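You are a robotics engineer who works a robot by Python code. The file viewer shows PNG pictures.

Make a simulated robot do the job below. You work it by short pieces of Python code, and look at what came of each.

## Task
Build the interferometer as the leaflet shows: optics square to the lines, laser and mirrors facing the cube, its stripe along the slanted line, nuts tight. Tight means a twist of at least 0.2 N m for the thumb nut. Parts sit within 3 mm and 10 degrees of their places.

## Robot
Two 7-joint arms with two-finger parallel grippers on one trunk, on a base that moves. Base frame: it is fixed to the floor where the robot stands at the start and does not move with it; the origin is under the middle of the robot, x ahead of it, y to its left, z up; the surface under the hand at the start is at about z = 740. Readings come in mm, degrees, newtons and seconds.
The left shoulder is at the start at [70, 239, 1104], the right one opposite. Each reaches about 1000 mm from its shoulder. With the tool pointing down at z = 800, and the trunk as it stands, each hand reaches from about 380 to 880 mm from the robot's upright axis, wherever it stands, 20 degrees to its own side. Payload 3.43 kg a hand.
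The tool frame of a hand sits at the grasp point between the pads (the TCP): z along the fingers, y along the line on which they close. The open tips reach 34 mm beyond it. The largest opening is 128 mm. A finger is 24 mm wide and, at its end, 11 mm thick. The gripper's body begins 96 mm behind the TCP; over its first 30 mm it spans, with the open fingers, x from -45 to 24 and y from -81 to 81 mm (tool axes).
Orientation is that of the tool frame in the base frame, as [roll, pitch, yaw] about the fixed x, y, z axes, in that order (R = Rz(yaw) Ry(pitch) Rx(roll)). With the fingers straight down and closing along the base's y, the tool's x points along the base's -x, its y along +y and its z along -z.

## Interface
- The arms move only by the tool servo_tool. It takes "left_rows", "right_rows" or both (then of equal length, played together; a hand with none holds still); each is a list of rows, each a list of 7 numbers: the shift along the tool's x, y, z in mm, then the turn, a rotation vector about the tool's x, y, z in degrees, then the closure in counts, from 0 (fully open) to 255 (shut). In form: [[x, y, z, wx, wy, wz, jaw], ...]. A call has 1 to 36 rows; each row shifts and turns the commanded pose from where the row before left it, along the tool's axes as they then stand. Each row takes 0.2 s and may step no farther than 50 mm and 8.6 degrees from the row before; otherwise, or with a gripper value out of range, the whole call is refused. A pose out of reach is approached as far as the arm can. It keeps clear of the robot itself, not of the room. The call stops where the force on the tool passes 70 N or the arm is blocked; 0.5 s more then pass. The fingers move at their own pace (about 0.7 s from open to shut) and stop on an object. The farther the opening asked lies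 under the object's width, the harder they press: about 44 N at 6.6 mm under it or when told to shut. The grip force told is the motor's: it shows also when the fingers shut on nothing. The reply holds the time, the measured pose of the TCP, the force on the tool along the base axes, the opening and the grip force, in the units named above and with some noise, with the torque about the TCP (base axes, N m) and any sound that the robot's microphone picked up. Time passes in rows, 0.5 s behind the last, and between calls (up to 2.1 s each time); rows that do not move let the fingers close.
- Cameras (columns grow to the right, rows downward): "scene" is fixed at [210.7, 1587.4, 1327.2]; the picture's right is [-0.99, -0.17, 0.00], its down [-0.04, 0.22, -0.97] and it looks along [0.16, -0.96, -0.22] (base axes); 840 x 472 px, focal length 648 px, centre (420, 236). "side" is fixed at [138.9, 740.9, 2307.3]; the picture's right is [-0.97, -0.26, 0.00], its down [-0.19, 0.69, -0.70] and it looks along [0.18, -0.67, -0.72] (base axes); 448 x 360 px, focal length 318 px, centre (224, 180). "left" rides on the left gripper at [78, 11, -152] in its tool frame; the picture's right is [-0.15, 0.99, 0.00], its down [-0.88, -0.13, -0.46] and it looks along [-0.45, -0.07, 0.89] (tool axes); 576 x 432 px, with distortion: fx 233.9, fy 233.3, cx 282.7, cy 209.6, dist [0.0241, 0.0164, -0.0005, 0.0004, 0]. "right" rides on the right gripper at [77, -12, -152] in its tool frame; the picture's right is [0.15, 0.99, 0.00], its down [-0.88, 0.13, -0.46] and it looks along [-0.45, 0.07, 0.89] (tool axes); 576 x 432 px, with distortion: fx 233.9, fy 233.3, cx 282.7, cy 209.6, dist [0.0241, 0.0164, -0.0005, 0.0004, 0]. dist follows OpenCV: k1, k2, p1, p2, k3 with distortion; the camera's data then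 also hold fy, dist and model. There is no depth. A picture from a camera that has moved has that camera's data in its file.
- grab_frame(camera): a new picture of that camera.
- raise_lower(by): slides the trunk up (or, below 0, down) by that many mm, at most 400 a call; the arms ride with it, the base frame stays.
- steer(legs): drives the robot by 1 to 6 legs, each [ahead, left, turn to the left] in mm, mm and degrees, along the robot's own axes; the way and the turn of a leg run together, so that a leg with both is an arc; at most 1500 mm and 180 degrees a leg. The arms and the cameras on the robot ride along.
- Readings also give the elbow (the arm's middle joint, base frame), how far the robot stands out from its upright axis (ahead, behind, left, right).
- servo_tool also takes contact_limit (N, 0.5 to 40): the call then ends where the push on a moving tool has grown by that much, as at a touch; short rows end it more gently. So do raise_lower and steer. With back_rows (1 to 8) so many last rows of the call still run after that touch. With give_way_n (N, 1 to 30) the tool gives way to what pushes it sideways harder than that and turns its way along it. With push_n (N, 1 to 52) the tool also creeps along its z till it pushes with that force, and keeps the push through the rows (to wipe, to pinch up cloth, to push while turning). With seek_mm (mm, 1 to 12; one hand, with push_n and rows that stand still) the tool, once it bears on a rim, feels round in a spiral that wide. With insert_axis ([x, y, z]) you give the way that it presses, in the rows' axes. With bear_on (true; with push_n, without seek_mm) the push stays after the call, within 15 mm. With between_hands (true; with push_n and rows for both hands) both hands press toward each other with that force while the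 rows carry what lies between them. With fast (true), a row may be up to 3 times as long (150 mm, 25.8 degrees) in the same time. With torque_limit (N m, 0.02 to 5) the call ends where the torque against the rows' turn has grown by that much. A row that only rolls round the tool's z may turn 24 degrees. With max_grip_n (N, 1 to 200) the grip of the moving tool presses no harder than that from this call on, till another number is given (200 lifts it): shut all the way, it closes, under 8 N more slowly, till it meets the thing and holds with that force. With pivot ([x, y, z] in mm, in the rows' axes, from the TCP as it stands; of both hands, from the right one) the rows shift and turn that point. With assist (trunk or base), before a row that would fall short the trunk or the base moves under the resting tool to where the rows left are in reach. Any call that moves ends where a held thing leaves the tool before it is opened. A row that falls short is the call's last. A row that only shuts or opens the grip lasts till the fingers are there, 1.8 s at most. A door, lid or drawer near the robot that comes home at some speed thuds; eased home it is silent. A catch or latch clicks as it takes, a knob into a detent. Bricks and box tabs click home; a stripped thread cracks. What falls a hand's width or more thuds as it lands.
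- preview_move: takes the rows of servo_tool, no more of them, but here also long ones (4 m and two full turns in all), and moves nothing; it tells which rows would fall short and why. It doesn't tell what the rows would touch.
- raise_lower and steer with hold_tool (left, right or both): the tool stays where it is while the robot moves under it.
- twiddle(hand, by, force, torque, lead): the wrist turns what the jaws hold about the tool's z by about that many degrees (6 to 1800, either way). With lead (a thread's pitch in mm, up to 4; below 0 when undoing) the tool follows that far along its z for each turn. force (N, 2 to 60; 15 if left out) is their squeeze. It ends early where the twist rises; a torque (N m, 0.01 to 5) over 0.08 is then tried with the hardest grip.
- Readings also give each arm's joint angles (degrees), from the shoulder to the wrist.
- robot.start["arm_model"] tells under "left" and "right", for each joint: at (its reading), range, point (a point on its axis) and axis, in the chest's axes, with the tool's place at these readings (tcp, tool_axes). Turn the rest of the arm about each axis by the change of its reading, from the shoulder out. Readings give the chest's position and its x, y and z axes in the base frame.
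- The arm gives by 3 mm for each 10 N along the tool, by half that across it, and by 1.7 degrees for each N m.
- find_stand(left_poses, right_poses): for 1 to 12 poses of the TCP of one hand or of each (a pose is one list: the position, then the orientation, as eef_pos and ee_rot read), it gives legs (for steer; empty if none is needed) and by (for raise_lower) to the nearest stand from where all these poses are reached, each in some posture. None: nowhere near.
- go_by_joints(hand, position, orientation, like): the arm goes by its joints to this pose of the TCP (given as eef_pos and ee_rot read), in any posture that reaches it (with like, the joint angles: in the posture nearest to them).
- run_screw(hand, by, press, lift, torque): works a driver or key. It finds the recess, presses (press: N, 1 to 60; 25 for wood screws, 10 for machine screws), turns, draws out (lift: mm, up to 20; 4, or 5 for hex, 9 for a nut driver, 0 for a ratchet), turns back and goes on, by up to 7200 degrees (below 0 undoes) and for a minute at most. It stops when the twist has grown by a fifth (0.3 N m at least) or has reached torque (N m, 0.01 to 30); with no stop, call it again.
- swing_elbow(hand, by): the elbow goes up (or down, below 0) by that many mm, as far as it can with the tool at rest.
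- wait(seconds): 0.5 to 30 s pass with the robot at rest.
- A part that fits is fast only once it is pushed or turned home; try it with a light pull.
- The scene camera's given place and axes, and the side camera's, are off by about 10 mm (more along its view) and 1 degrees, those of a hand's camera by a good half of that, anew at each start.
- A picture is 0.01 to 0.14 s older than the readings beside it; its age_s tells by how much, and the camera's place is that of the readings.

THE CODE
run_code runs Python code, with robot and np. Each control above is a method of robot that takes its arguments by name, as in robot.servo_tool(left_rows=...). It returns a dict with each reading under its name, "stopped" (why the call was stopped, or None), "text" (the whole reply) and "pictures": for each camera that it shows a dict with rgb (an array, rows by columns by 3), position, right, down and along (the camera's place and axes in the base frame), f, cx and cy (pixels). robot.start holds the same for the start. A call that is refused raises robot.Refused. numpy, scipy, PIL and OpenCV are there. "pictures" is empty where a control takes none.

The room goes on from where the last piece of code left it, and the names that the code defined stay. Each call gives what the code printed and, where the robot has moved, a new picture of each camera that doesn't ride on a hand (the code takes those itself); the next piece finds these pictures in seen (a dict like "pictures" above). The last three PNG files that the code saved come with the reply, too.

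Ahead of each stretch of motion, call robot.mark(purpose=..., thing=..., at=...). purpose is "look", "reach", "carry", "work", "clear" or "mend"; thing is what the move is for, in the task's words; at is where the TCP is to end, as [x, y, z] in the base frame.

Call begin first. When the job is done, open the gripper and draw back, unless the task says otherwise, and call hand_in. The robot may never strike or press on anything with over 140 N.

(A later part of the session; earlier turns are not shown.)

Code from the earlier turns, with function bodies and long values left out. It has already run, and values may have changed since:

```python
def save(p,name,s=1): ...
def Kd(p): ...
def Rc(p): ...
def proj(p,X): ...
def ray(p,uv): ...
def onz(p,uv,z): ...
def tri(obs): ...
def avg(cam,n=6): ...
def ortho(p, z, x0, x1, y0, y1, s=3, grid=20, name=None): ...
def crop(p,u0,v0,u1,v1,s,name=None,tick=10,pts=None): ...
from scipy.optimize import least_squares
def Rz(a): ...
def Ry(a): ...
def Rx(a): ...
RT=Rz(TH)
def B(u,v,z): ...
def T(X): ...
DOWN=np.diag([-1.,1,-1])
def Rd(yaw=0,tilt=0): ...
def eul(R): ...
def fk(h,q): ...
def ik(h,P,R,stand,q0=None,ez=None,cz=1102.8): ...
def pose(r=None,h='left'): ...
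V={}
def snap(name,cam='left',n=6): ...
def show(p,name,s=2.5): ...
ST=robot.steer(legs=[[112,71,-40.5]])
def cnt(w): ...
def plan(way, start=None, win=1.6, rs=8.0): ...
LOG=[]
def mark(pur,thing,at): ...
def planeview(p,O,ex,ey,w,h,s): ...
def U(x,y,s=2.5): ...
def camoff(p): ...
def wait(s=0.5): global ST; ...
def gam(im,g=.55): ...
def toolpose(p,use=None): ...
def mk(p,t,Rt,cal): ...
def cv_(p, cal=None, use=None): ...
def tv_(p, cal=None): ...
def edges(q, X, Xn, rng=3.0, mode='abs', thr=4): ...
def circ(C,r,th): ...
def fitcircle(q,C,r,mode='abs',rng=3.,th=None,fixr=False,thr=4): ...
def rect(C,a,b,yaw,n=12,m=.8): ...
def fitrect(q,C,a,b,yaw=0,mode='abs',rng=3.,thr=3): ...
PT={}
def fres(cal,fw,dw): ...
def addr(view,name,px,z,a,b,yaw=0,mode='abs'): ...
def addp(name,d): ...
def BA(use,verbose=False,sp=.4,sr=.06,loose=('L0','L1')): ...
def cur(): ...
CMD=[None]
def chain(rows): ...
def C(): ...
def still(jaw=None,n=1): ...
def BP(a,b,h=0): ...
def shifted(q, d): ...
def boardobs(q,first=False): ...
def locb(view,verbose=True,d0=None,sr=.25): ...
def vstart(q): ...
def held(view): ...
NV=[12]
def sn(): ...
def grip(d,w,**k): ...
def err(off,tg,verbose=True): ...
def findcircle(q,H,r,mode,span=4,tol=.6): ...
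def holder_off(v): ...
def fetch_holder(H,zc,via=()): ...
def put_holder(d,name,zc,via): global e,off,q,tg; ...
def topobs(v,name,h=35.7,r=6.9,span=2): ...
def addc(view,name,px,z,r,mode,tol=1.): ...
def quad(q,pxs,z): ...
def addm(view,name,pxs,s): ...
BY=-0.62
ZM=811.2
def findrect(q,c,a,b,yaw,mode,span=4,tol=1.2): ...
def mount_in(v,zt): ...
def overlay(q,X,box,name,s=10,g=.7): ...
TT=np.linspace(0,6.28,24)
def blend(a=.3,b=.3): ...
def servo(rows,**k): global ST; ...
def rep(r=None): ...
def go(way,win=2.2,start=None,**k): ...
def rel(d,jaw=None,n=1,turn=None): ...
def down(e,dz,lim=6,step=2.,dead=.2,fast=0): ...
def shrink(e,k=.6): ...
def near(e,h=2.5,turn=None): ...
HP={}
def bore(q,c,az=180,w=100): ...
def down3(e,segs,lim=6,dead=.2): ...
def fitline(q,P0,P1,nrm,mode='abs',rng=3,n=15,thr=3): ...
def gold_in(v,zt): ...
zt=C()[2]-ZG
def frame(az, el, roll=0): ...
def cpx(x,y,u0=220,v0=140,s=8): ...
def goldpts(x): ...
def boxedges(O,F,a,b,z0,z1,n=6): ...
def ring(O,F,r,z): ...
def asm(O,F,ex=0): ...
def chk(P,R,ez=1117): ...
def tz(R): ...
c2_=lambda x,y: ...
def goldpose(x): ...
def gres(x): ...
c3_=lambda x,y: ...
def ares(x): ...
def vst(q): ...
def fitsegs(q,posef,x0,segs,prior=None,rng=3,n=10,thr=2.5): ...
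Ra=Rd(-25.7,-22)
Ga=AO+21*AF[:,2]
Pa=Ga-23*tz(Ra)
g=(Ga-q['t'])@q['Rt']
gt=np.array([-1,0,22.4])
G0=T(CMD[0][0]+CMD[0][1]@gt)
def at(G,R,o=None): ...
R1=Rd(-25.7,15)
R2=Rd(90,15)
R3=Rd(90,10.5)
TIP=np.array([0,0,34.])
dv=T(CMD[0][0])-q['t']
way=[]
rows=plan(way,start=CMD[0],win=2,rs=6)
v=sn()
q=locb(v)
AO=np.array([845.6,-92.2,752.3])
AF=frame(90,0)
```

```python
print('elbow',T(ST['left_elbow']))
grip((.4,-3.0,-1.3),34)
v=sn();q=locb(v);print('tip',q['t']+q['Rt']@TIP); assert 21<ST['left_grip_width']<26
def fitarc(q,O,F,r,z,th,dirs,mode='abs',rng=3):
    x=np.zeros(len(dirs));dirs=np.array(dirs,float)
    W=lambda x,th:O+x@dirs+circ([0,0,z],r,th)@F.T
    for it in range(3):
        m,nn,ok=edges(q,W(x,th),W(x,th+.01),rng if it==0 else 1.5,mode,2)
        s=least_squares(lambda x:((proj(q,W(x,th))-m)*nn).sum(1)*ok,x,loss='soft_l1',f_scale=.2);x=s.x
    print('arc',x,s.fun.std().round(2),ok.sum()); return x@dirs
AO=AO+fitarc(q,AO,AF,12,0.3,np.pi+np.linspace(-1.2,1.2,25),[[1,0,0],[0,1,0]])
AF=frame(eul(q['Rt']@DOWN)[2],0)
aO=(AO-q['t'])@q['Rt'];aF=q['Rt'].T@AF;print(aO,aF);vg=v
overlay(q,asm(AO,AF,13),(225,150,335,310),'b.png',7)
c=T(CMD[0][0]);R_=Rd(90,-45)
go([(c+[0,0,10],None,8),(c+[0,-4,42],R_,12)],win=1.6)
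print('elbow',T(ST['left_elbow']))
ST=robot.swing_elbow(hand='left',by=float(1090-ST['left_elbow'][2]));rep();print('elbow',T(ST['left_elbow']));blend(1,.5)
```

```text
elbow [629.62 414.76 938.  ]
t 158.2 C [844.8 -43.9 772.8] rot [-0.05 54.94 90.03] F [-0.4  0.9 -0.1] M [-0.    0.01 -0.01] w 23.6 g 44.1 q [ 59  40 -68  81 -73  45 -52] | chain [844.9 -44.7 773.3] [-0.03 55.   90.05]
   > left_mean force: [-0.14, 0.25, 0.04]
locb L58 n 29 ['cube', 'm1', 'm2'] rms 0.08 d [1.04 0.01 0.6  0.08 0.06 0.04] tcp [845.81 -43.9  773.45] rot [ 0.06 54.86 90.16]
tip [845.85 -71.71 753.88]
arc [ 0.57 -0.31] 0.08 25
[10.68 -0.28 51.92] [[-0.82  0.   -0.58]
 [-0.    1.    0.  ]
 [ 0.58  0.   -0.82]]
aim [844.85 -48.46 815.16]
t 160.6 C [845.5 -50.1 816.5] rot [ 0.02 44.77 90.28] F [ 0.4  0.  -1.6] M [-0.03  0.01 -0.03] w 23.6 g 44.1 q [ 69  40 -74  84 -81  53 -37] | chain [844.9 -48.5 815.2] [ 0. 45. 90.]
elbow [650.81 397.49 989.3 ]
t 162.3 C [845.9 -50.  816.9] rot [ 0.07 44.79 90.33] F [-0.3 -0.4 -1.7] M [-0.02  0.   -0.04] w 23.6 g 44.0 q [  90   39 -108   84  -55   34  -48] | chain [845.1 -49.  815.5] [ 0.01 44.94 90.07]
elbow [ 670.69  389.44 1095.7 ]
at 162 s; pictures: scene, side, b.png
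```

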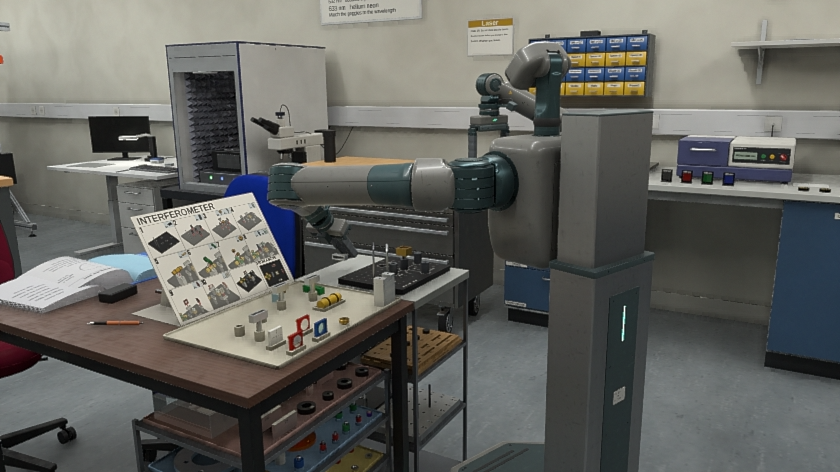

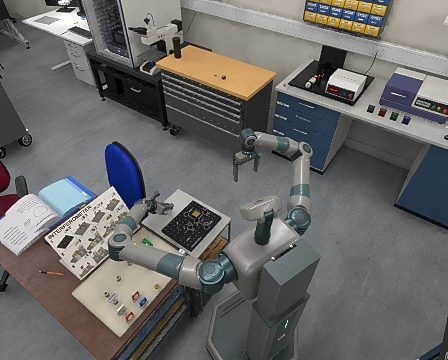

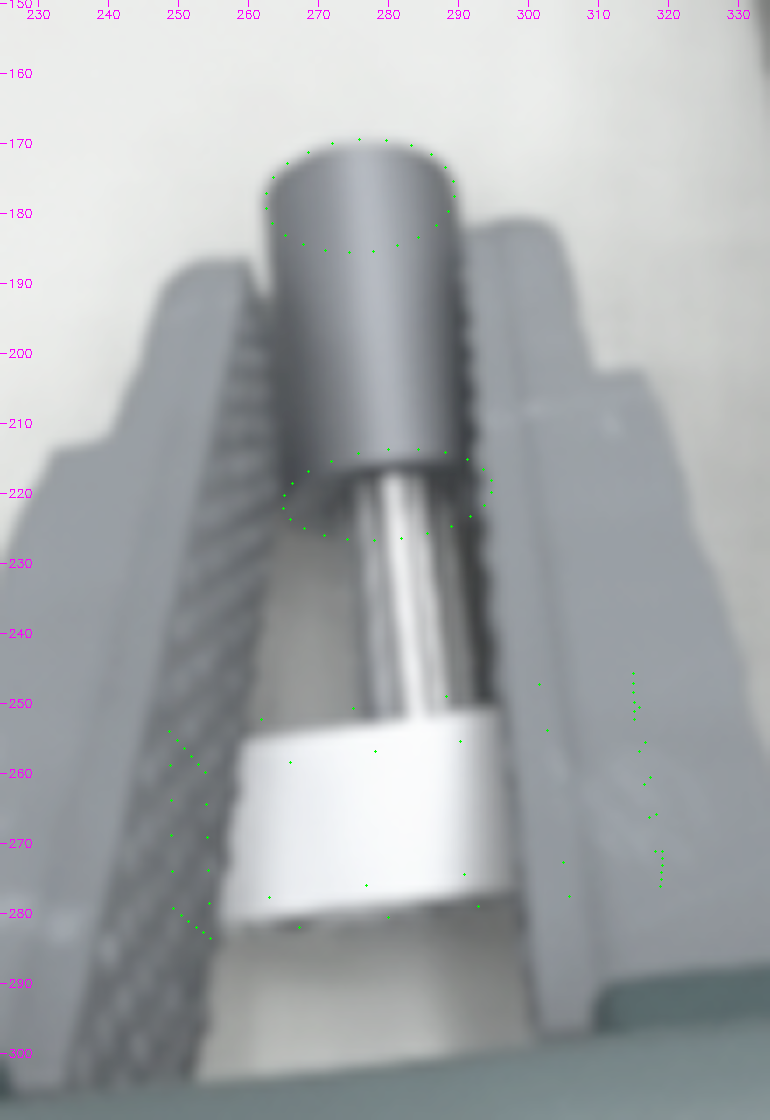

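```python
lean=np.degrees(np.arctan2(-aF[0,2],-aF[2,2]));Rp=Rd(180+BY,lean);print(lean,(RT.T@Rp@aF)[:,2])
tg=BP(82,0);off=aO.copy();off[1]=-.1
R1=Rd(120,-12);R2=Rd(152,15)
way=[(at((828,-92,787),R1,off),R1,15),(at((788,-98,787),R2,off),R2,15),(at(tg+[0,0,20],Rp,off),Rp,15),(at(tg+[0,0,13],Rp,off),Rp,8)]
mark('mend','post holder',at(tg-[0,0,8],Rp,off))
rows=plan(way,start=CMD[0],win=2.2,rs=7);t_=robot.preview_move(left_rows=rows)['text'];print(len(rows),t_);assert t_.startswith('every');servo(rows)
print('elbow',T(ST['left_elbow']))
e,q=err(off,tg);show(q,'a.png',2)
overlay(q,asm(q['t']+q['Rt']@aO,q['Rt']@aF,0),(225,140,335,290),'b.png',7)
```

```text
35.14157589899602 [-0. -0.  1.]
20 every row is in reach
t 167.7 C [ 762.1 -101.   821.9] rot [ -0.22 -35.13 179.47] F [ 0.5 -0.7 -0.6] M [ 0.04 -0.02 -0.01] w 23.6 g 44.1 q [  92    3 -123   38  -36   97   46] | chain [ 765.5 -100.4  820.9] [ -0.   -35.14 179.38]
elbow [ 657.84  125.42 1104.6 ]
locb L59 n 31 ['m1', 'm2'] rms 0.08 d [ 4.64  0.78 -2.36  0.02  0.1   0.03] tcp [ 766.77 -100.23  819.55] rot [ -0.24 -35.23 179.51]
err [ 1.16  0.35 11.67]
at 168 s; pictures: scene, side, a.png, b.png
```

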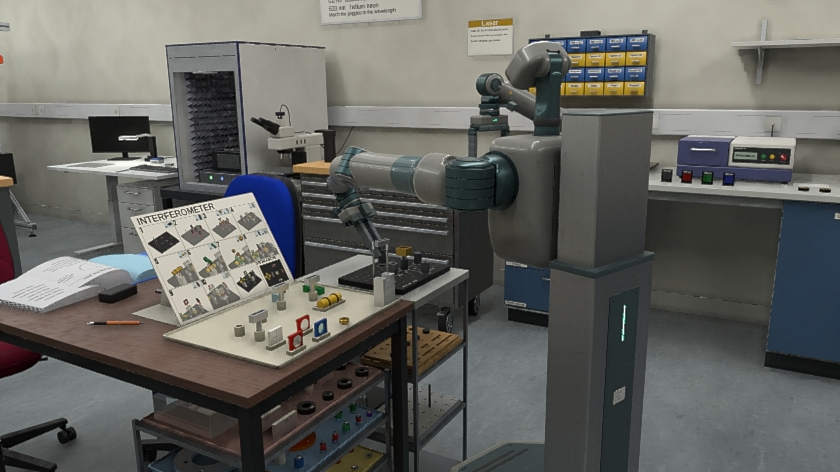

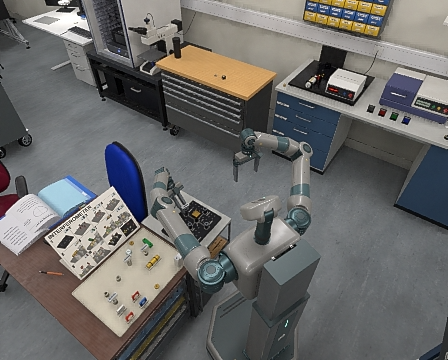

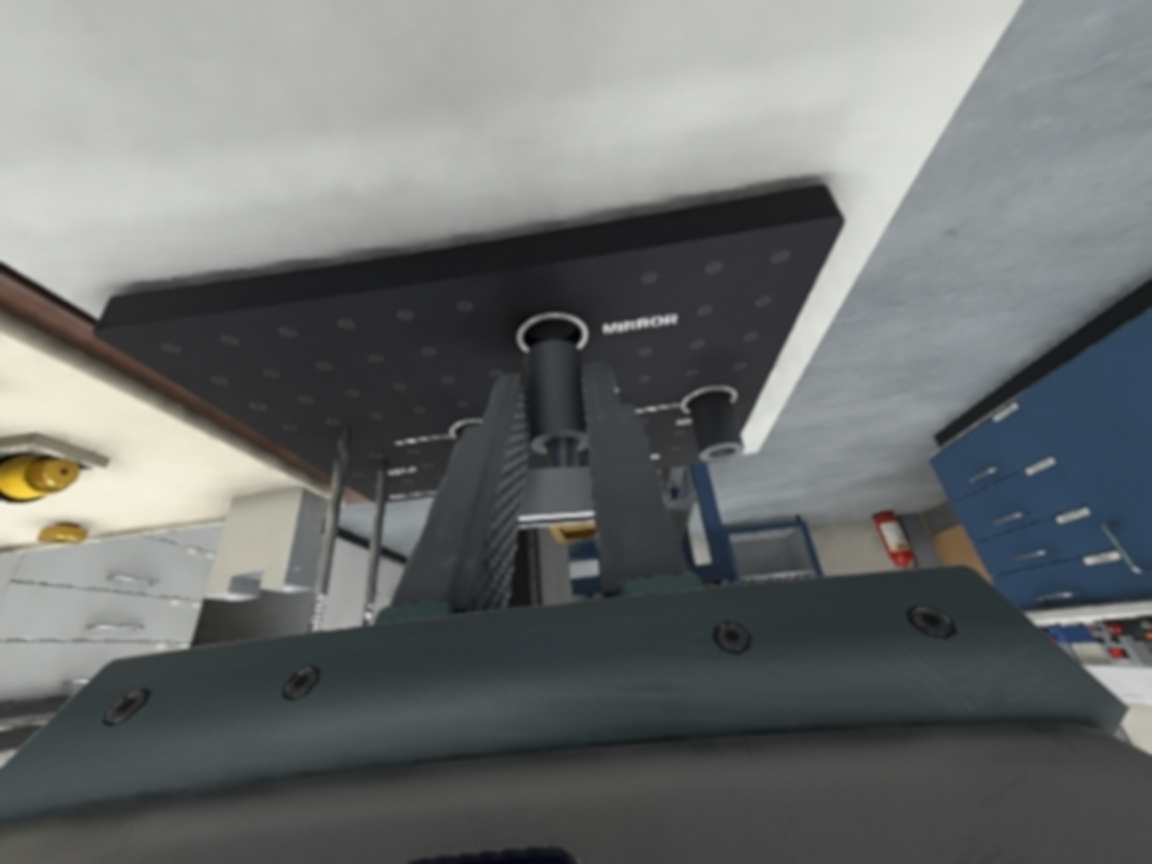

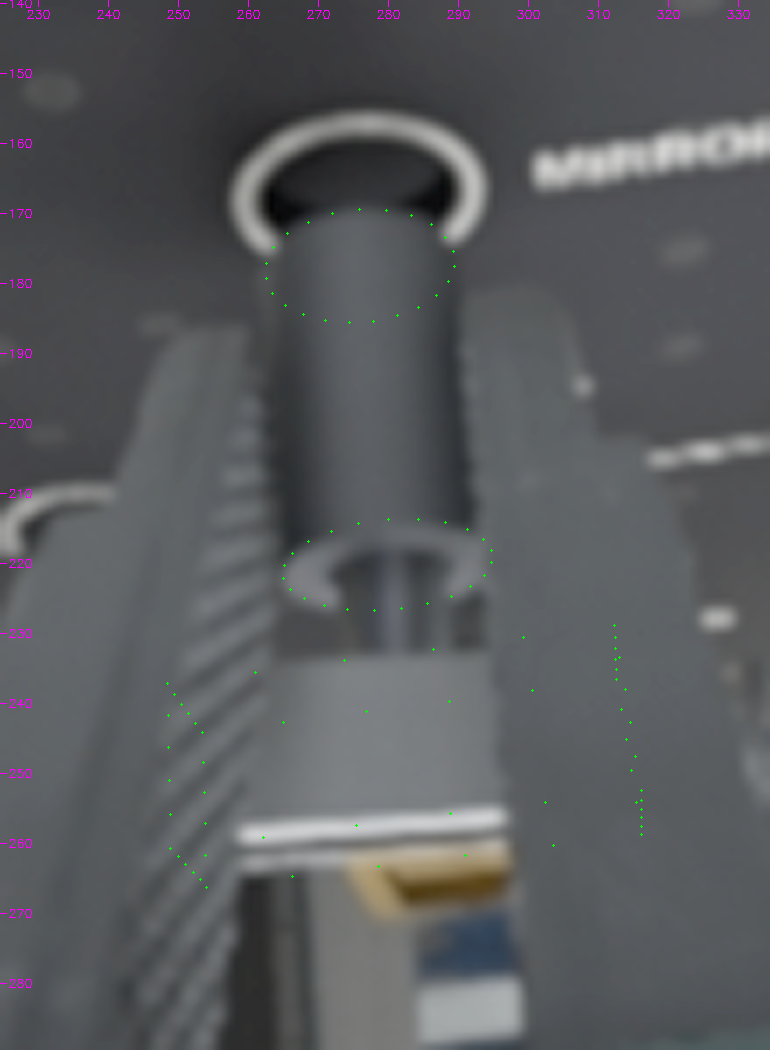

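```python
near(shrink(e),3);e,q=err(off,tg)
down3(shrink(e),[(e[2]+8+6,1.6)],lim=5);e,q=err(off,tg)
overlay(q,asm(q['t']+q['Rt']@aO,q['Rt']@aF,0),(225,140,335,290),'b.png',7)
```

```text
t 168.6 C [ 762.3 -100.6  812.9] rot [ -0.28 -35.12 179.51] F [ 0.8 -0.7 -1.7] M [-0.01 -0.03  0.  ] w 23.6 g 43.9 q [  92    3 -123   38  -36   96   46] | chain [ 763.9 -100.8  812.5] [ -0.05 -35.14 179.4 ]
locb L60 n 30 ['m1', 'm2'] rms 0.08 d [ 3.27 -0.52 -1.04  0.    0.14  0.01] tcp [ 765.59 -101.09  811.85] rot [ -0.28 -35.26 179.52]
err [-0.05 -0.48  3.99]
t 170.6 C [ 763.1 -100.9  806.6] rot [ -0.18 -35.28 179.5 ] F [-1.5  0.4 -1.8] M [-0.02  0.1   0.01] w 23.6 g 44.0 q [  91    3 -123   36  -37   96   45] | chain [ 763.5 -100.5  794.1] [ -0.11 -35.13 179.43]
   > stopped in row 8 (left hand): the force on the tool changed by as much as was asked; the commanded pose now lies on the row's line, as far along as the tool got
locb L61 n 26 ['m2'] rms 0.09 d [ 2.91  0.33 -1.17  0.05  0.12 -0.02] tcp [ 766.03 -100.62  805.42] rot [ -0.24 -35.4  179.51]
err [ 0.27 -0.03 -2.39]
at 171 s; pictures: scene, side, b.png
```

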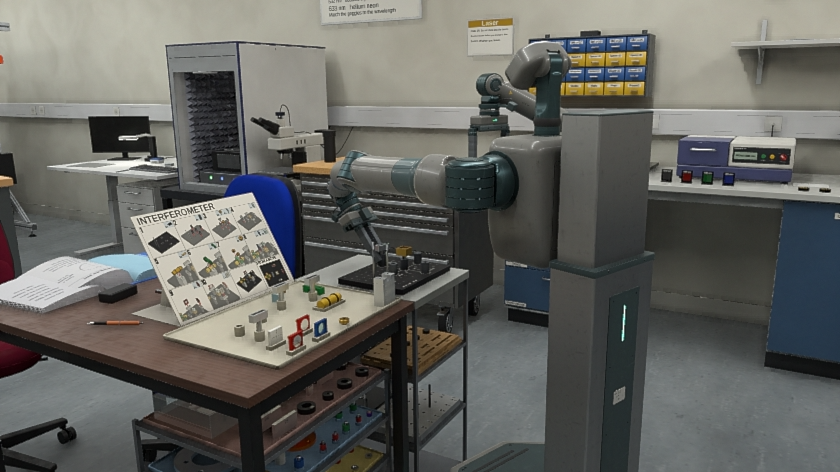

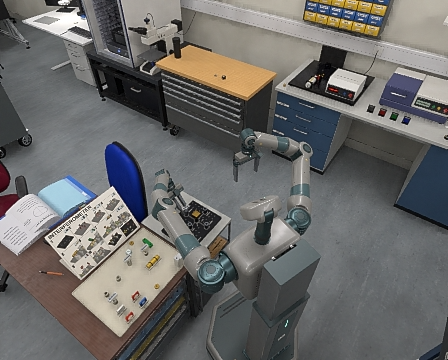

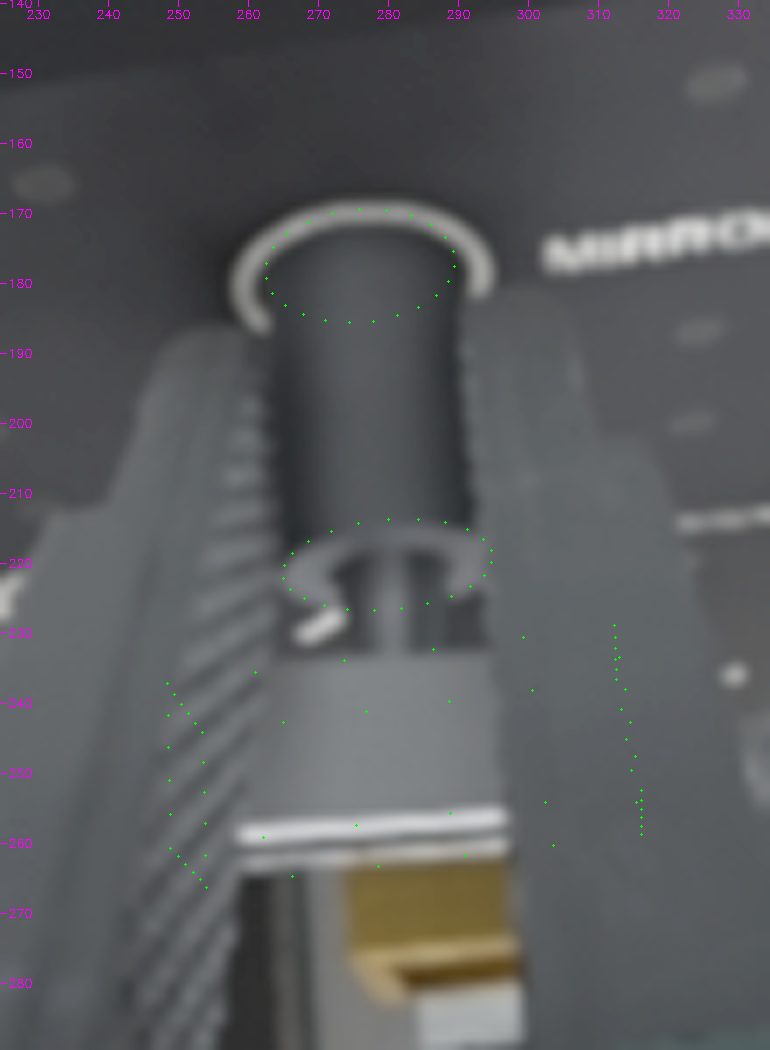

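```python
down3(np.zeros(2),[(11,1.4)],lim=7);e,q=err(off,tg)
overlay(q,asm(q['t']+q['Rt']@aO,q['Rt']@aF,0),(225,140,335,290),'b.png',7)
```

```text
t 172.9 C [ 763.6 -100.   799.5] rot [  0.04 -35.7  179.32] F [-2.3 -0.9  1. ] M [-0.03  0.11  0.01] w 23.6 g 44.0 q [  90    2 -123   35  -37   97   44] | chain [ 763.1 -100.9  795.1] [ -0.13 -35.17 179.45]
   > stopped in row 9 (left hand): the force on the tool changed by as much as was asked; the commanded pose now lies on the row's line, as far along as the tool got
locb L62 n 24 ['m2'] rms 0.08 d [ 2.84 -0.28  0.49  0.07  0.23  0.07] tcp [ 766.39 -100.32  799.96] rot [ -0.05 -35.93 179.44]
err [ 0.18  0.12 -7.65]
at 173 s; pictures: scene, side, b.png
```

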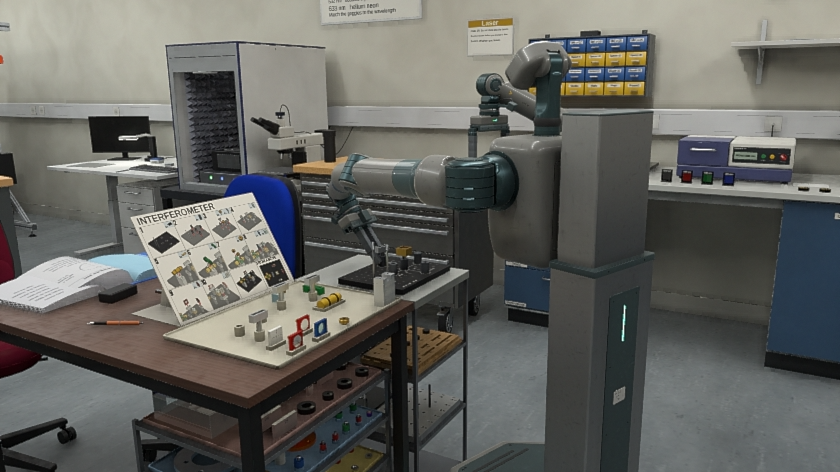

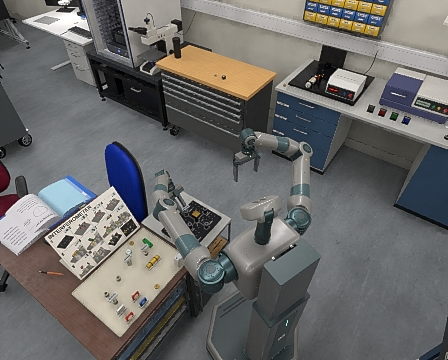

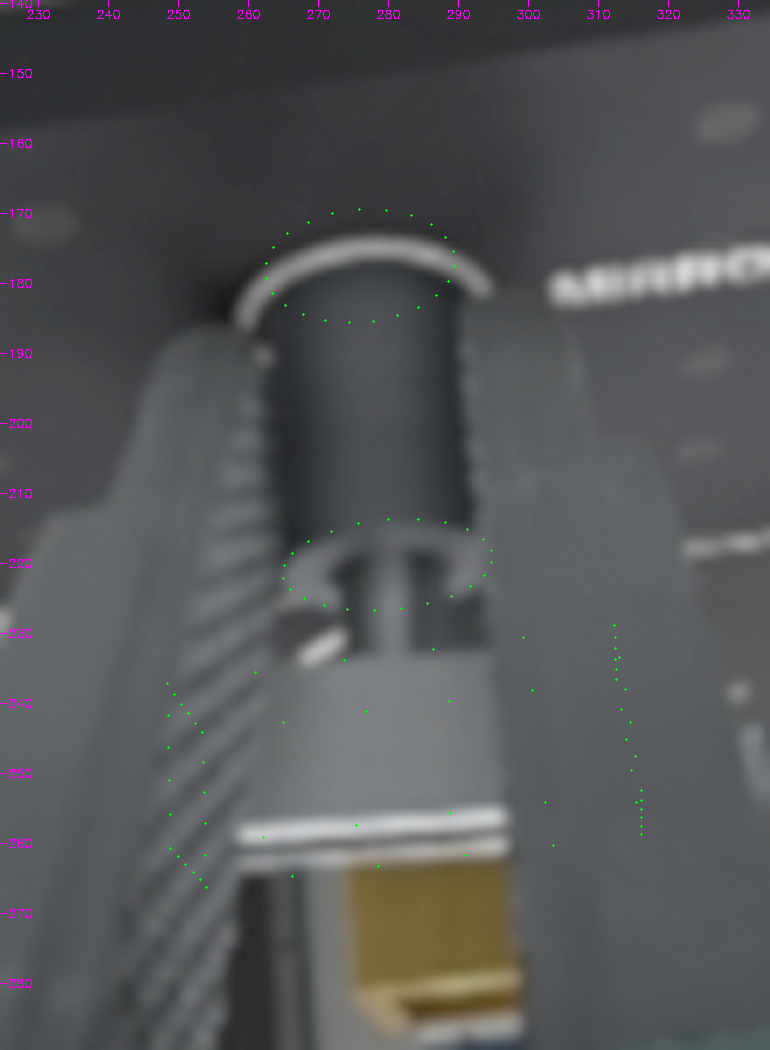

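```python
dv=T(CMD[0][0])-q['t']
mark('mend','mirror mount',BP(82,0,74));servo(still(cnt(32)));c=T(CMD[0][0])
go([(c+[8,0,4],None,6),(c+[13,0,11],None,4,cnt(76),3),(c+[13,0,16],Rd(180+BY,31),5),(BP(82,0,76)+dv*[1,0,0],Rd(180+BY),10)],win=1.6)
v=sn();q=locb(v);show(q,'a.png',2)
best=[f for f in (findrect(q,BP(82,0,65.8),8.4,40.3,y,-1,2) for y in range(-24,25,6)) if f];f=min(best,key=lambda f:f[2]-.02*f[3].sum());print(f,f[0]-q['t'],f[0]-BP(82,0))
```

```text
t 173.4 C [ 764.8 -100.9  801.4] rot [ -0.08 -35.61 179.46] F [-0.4 -0.3  0.7] M [-0.03 -0.    0.04] w 31.8 g 0.0 q [  90    2 -123   35  -37   97   44] | chain [ 763.6 -100.   799.5] [ -0.09 -35.3  179.42]
   > left_mean force: [-0.28, 0.31, 0.24]
aim [ 741.56 -100.09  835.3 ]
t 177.0 C [741.7 -99.6 836.3] rot [  0.26  -0.13 179.49] F [ 1.  -0.8  1.2] M [-0.01  0.03  0.01] w 76.4 g 0.0 q [ 109   12 -127   86  -66   60   80] | chain [ 741.6 -100.1  835.3] [  0.     0.   179.38]
locb L63 n 29 ['cube', 'lens'] rms 0.08 d [ 1.83 -0.2  -0.47  0.01 -0.02 -0.05] tcp [743.57 -99.83 835.85] rot [  0.24  -0.1  179.44]
(array([745.13, -99.68, 825.1 ]), array([ 8.64, 40.6 , -6.57]), np.float64(0.21), array([12, 12, 12, 12])) [  1.57   0.15 -10.75] [ 0.74  0.41 65.8 ]
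at 177 s; pictures: scene, side, a.png
```

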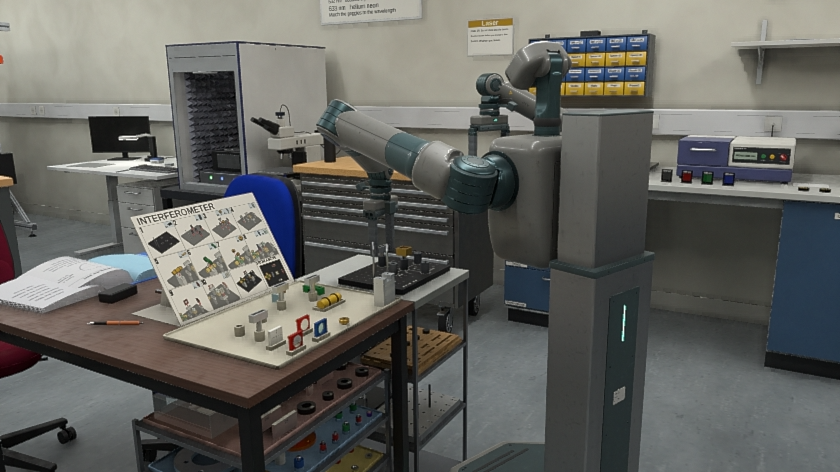

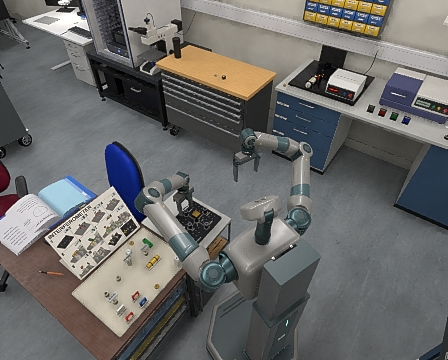

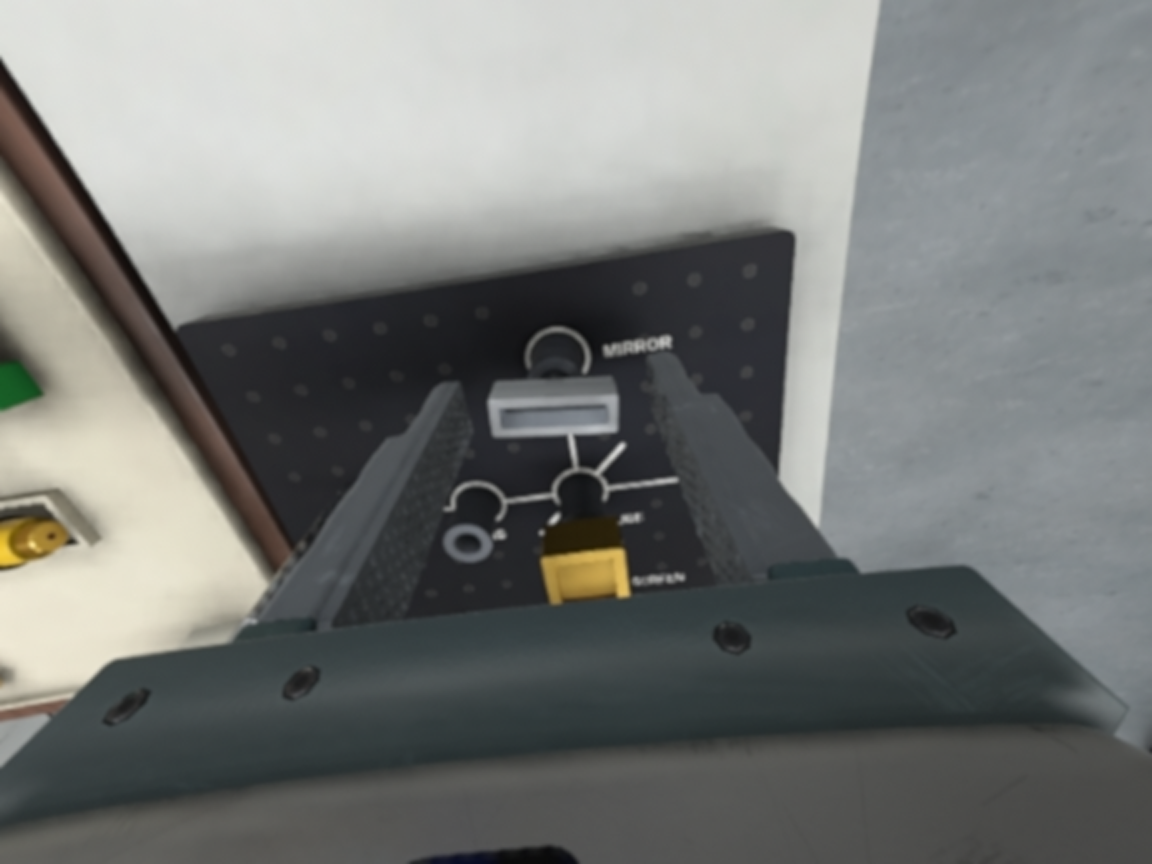

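```python
def slot(q,c,yaw0,span=2,ys=(-6,-3,0,3,6)):
    best=[f for f in (findrect(q,c,8.4,40.3,yaw0+y,-1,span) for y in ys) if f];return min(best,key=lambda f:f[2]-.02*f[3].sum()) if best else None
servo(rel((.3,0,0),cnt(56),2,turn=(0,0,-5.8))+still(cnt(56))+still(255)+rel((0,0,0),255,3,turn=(0,0,5.8)))
v=sn();q=locb(v);f=slot(q,BP(82,0,65.8),0);print(f,f[0]-BP(82,0))
```

```text
t 179.5 C [742.9 -99.4 834.9] rot [  0.07   0.23 179.26] F [-1.1  0.   0.9] M [ 0.04 -0.01 -0.03] w 47.8 g 44.3 q [ 109   12 -127   86  -66   60   80] | chain [ 741.9 -100.   835.6] [  0.06  -0.03 179.41]
locb L64 n 30 ['cube'] rms 0.08 d [ 0.51 -0.49  1.05  0.03  0.12 -0.01] tcp [743.36 -99.93 835.92] rot [  0.04   0.11 179.25]
(array([745.07, -99.94, 825.1 ]), array([ 8.6 , 40.27, -1.02]), np.float64(0.15), array([12,  0, 12,  5])) [ 0.68  0.15 65.8 ]
at 179 s; pictures: scene, side
```

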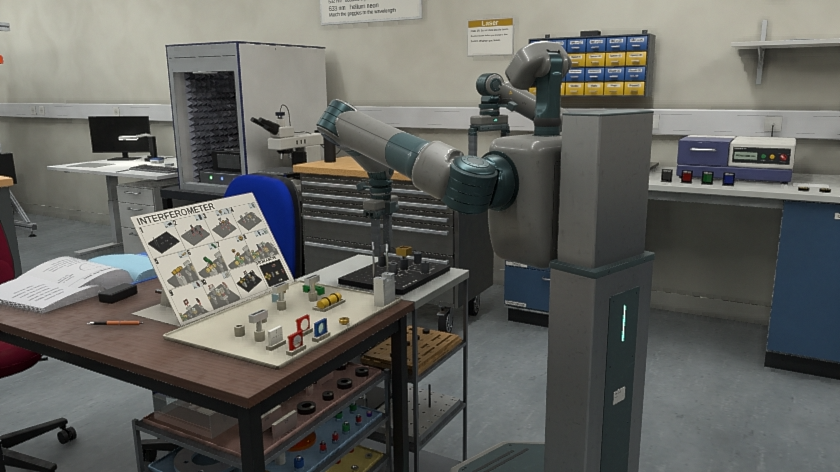

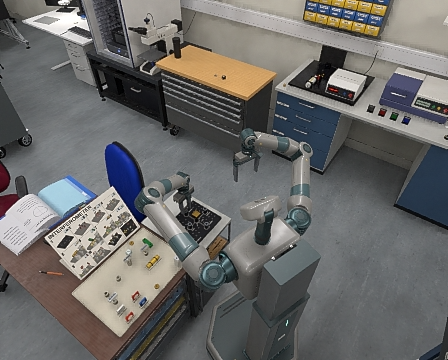

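```python
def fetch_mount(M,yaw,via=(),thing='mirror mount',was='mirror mount'):
    c=T(CMD[0][0]); mark('clear',was,(c[0],c[1],888)); servo(still(cnt(66)))
    mark('reach',thing,(M[0],M[1],806))
    go([((c[0],c[1],890),None,26)]+[(x[0],Rd(x[1]),45) for x in via]+[((M[0],M[1],880),Rd(yaw),45,cnt(70)),((M[0],M[1],809),Rd(yaw),22)])
    v=sn();q=cv_(v);f=slot(q,M,0,6,(0,));d=f[0]-q['t'];print(v,f,d);show(q,'a.png',2);return d,q
d,q=fetch_mount(PT['M1']+[-2,0,0],180)
```

```text
t 180.0 C [ 741.8 -100.4  835.6] rot [  0.03   0.12 179.43] F [0.7 0.1 0.2] M [ 0.02 -0.02  0.04] w 66.5 g 0.1 q [ 109   12 -127   86  -66   61   80] | chain [742.2 -99.8 835.4] [  0.07   0.03 179.37]
   > left_mean force: [0.08, -0.03, 0.34]
aim [751.94 233.85 809.  ]
t 184.0 C [750.  233.6 809.4] rot [ -0.14  -0.07 179.73] F [ 0.3  0.  -0.2] M [0.04 0.   0.01] w 69.3 g 0.1 q [ 108   58 -123  110  -88   70   69] | chain [751.9 233.8 809. ] [  0.   0. 180.]
L65 (array([751.33, 232.76, 811.24]), array([ 8.04, 40.92,  0.62]), np.float64(0.21), array([12, 12,  7,  5])) [ 1.33 -0.86  1.81]
at 184 s; pictures: scene, side, a.png
```

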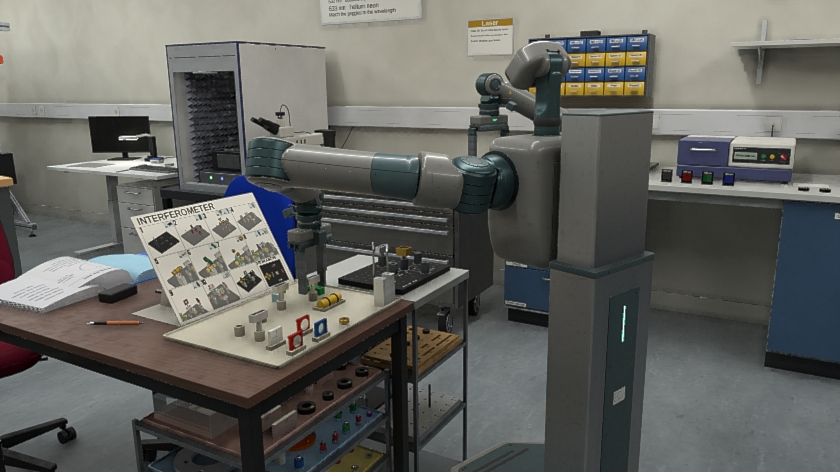

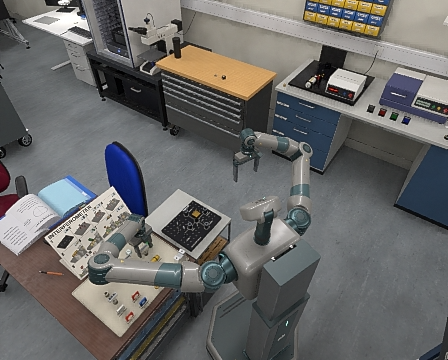

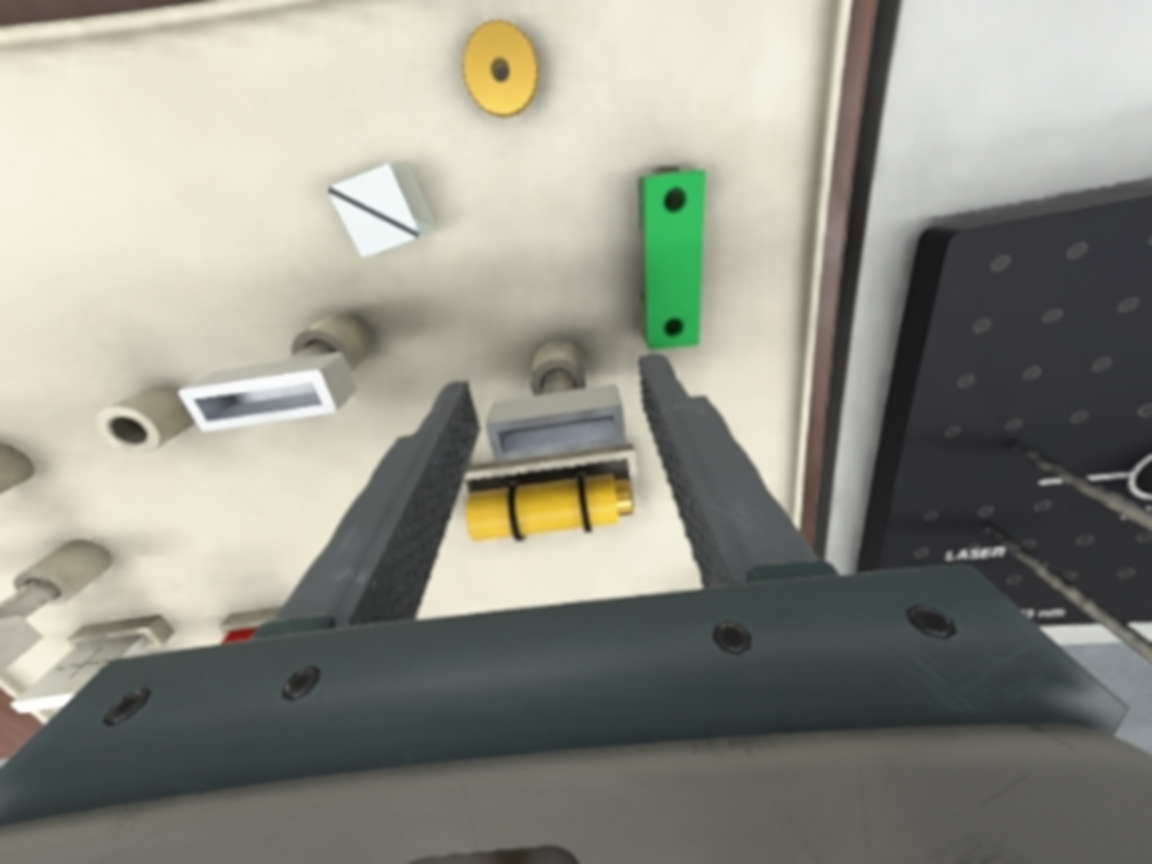

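```python
MS=[((4.2,-17,0),(4.2,17,0)),((-4.2,-17,0),(-4.2,17,0)),((-8,-18,0),(-8,18,0)),((8,-18,18),(8,18,18))]
def mount_x(v,zt,x0=0):
    t=tv_(v); f=findrect(t,[x0,0,zt],8.4,40.3,0,1,2,1.6); x0=f[0][0] if f else x0; print('slot',f)
    return fitsegs(t,lambda x:(np.array([x[0],0,zt]),np.eye(3)),[x0],MS,rng=2)[0]
def post_x(v,off): 
    f=fitcircle(tv_(v),off,6,'abs',2,th=np.linspace(-.9,.9,16),fixr=True,thr=1.5);print('post end',f);return f
def carry_mount(d,name,yaw,via,thing):
    global off,tg,e,q,zt
    grip((d[0]*.55,d[1]*.55,d[2]-4),60)
    v=sn(); zt=C()[2]-ZM-.4; x=mount_x(v,zt); assert 45<ST['left_grip_width']<50
    off=np.array([x+.3,-.1,zt+68.2]);tg=HP[name];R_=Rd(yaw+BY);tgt=at(tg+[0,0,15],R_,off);c=T(CMD[0][0])
    mark('carry',thing,tgt-[0,0,51])
    go([((c[0],c[1],875),None,22)]+[(x_[0],Rd(x_[1]),x_[2]) for x_ in via]+[((tgt[0],tgt[1],912),R_,28),(tgt,R_,16)])
    e,q=err(off,tg);v='L%d'%(NV[0]-1);assert ST['stopped'] is None;mount_x(v,zt,x);post_x(v,off);show(q,'a.png',2)
    overlay(q,np.r_[circ(tg,6.9,TT),circ(tg,12,TT),circ(q['t']+q['Rt']@off,6,TT)],(235,145,325,240),'b.png',11)
carry_mount(d,'m2',90,[((765,40,912),120,36)],'mirror mount')
```

```text
t 185.3 C [752.7 233.8 805.7] rot [  0.19  -0.04 179.87] F [-1.1 -0.6  0.2] M [ 0.01 -0.01  0.01] w 47.8 g 44.4 q [ 107   57 -123  110  -88   69   69] | chain [752.1 233.3 806.9] [ -0.04  -0.02 179.93]
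   > left_mean force: [-0.19, -0.26, 0.01]
slot (array([ -6.66, 123.52,  -5.88]), array([ 8.39, 40.3 ,  1.12]), np.float64(0.03), array([0, 0, 0, 4]))
fit [-8.78] res [-0.59 -0.14  0.09  1.02] [ 9 10  4 10]
aim [ 661.07 -189.56  870.52]
t 189.1 C [700.7 -99.1 911.6] rot [ -0.24  -0.17 101.41] F [ 0.5  0.2 -0.4] M [ 0.02 -0.03 -0.02] w 0.0 g 34.1 q [ 107   18 -108   93  -75   77   12] | chain [ 661.1 -189.6  870.5] [-0.    0.   89.38]
   > stopped in row 18 (left hand): the held thing left the tool; the commanded pose is now the measured one
locb L67 n 31 ['screen'] rms 0.11 d [ 1.17 -1.55 -0.72  0.06 -0.09  0.01] tcp [ 701.84 -100.63  910.86] rot [ -0.34  -0.2  101.41]
err [39.33 89.08 55.37]
Traceback (most recent call last):
  File "code64", line 17, in <module>
    carry_mount(d,'m2',90,[((765,40,912),120,36)],'mirror mount')
    ~~~~~~~~~~~^^^^^^^^^^^^^^^^^^^^^^^^^^^^^^^^^^^^^^^^^^^^^^^^^^
  File "code64", line 15, in carry_mount
    e,q=err(off,tg);v='L%d'%(NV[0]-1);assert ST['stopped'] is None;mount_x(v,zt,x);post_x(v,off);show(q,'a.png',2)
                                             ^^^^^^^^^^^^^^^^^^^^^
AssertionError
at 189 s; pictures: scene, side
```

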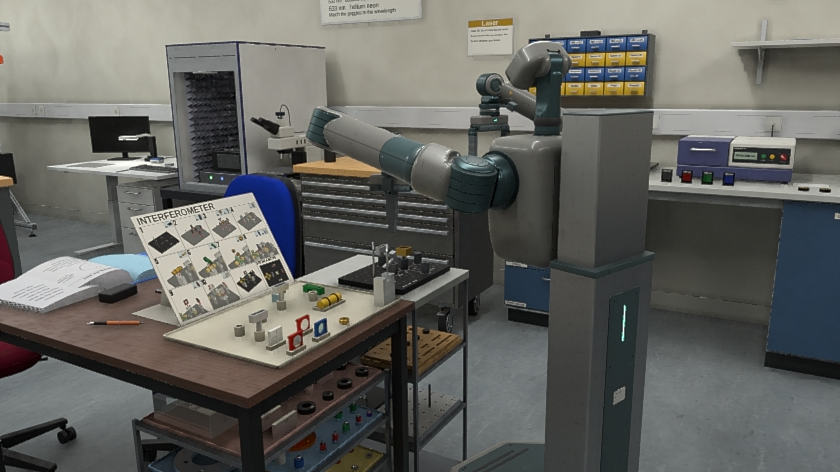

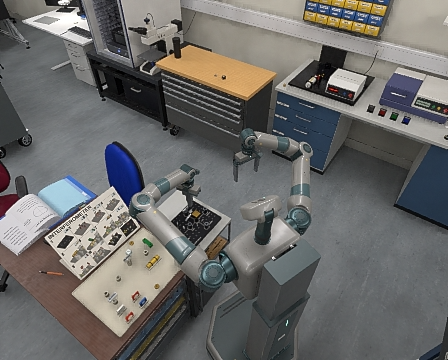

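```python
print(ST['text'][-400:])
print([ (l['time_s'],l['left_grip_width'],l['left_grasp_force']) for l in LOG[-4:]])
r_=plan([((752,233,875),None,22),((765,40,912),Rd(120),36),((661,-189,912),Rd(90),28),((661,-189,870),Rd(90),16)],win=2.2,start=(B(752,233,806.5),Rd(180)));print(np.array(r_))
v=sn();q=locb(v);show(q,'a.png',2.5)
crop(avg('scene'),335,225,445,300,12,'b.png')
crop(V['L66'],225,150,335,260,9,'c.png')
```

```text
about the tool's z of: [180.0, -180.0]
trunk travel left (down, up): [-585.0, 355.0]
robot x, y, heading: [130.8, 27.9, -39.7]
stands out: [682.0, 299.0, 412.0, 624.0]
chest position: [130.6, 23.6, 1103.8]
chest axes: [[0.7661, -0.6427, -0.0044], [0.6427, 0.7661, 0.0014], [0.0025, -0.0039, 1.0]]
stopped in row 18 (left hand): the held thing left the tool; the commanded pose is now the measured one
[(180.0, 66.5, 0.1), (184.0, 69.3, 0.1), (185.3, 47.8, 44.4), (189.1, 0.0, 34.1)]
[[  0.    -0.    -8.18   0.     0.     0.   255.  ]
 [  0.     0.   -17.03   0.     0.     0.   255.  ]
 [  0.01   0.21 -21.78   0.     0.     0.07 255.  ]
 [  0.52   7.65 -16.85   0.     0.     2.38 255.  ]
 [  2.04  18.48  -9.62   0.     0.     5.77 255.  ]
 [  5.35  25.01  -5.     0.     0.     7.93 255.  ]
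 [  8.79  24.15  -4.92   0.     0.     7.97 255.  ]
 [ 12.05  22.7   -4.92   0.     0.     7.97 255.  ]
 [ 15.09  20.81  -4.92   0.     0.     7.97 255.  ]
 [ 17.83  18.51  -4.92   0.     0.     7.97 255.  ]
 [ 19.34  16.8   -4.44   0.     0.     7.52 255.  ]
 [ 18.28  18.47  -2.46   0.     0.     5.65 255.  ]
 [ 17.35  21.22  -0.48   0.     0.     3.78 255.  ]
 [ 18.14  21.2    0.     0.     0.     3.33 255.  ]
 [ 19.34  20.11   0.     0.     0.     3.33 255.  ]
 [ 20.48  18.95   0.     0.     0.     3.33 255.  ]
 [ 21.54  17.73   0.     0.     0.     3.33 255.  ]
 [ 22.54  16.45   0.     0.     0.     3.33 255.  ]
 [ 23.45  15.11   0.     0.     0.     3.33 255.  ]
 [ 22.03  12.45   1.48   0.     0.     3.02 255.  ]
 [ 12.67   6.3    7.86   0.     0.     1.69 255.  ]
 [  2.57   1.18  14.33   0.     0.     0.34 255.  ]
 [  0.     0.    12.38   0.     0.     0.   255.  ]
 [  0.     0.     5.95   0.     0.     0.   255.  ]]
locb L68 n 31 ['screen'] rms 0.11 d [ 1.18 -1.5  -0.72  0.04 -0.08  0.01] tcp [ 701.85 -100.57  910.86] rot [ -0.34  -0.19 101.42]
at 189 s; pictures: a.png, b.png, c.png
```

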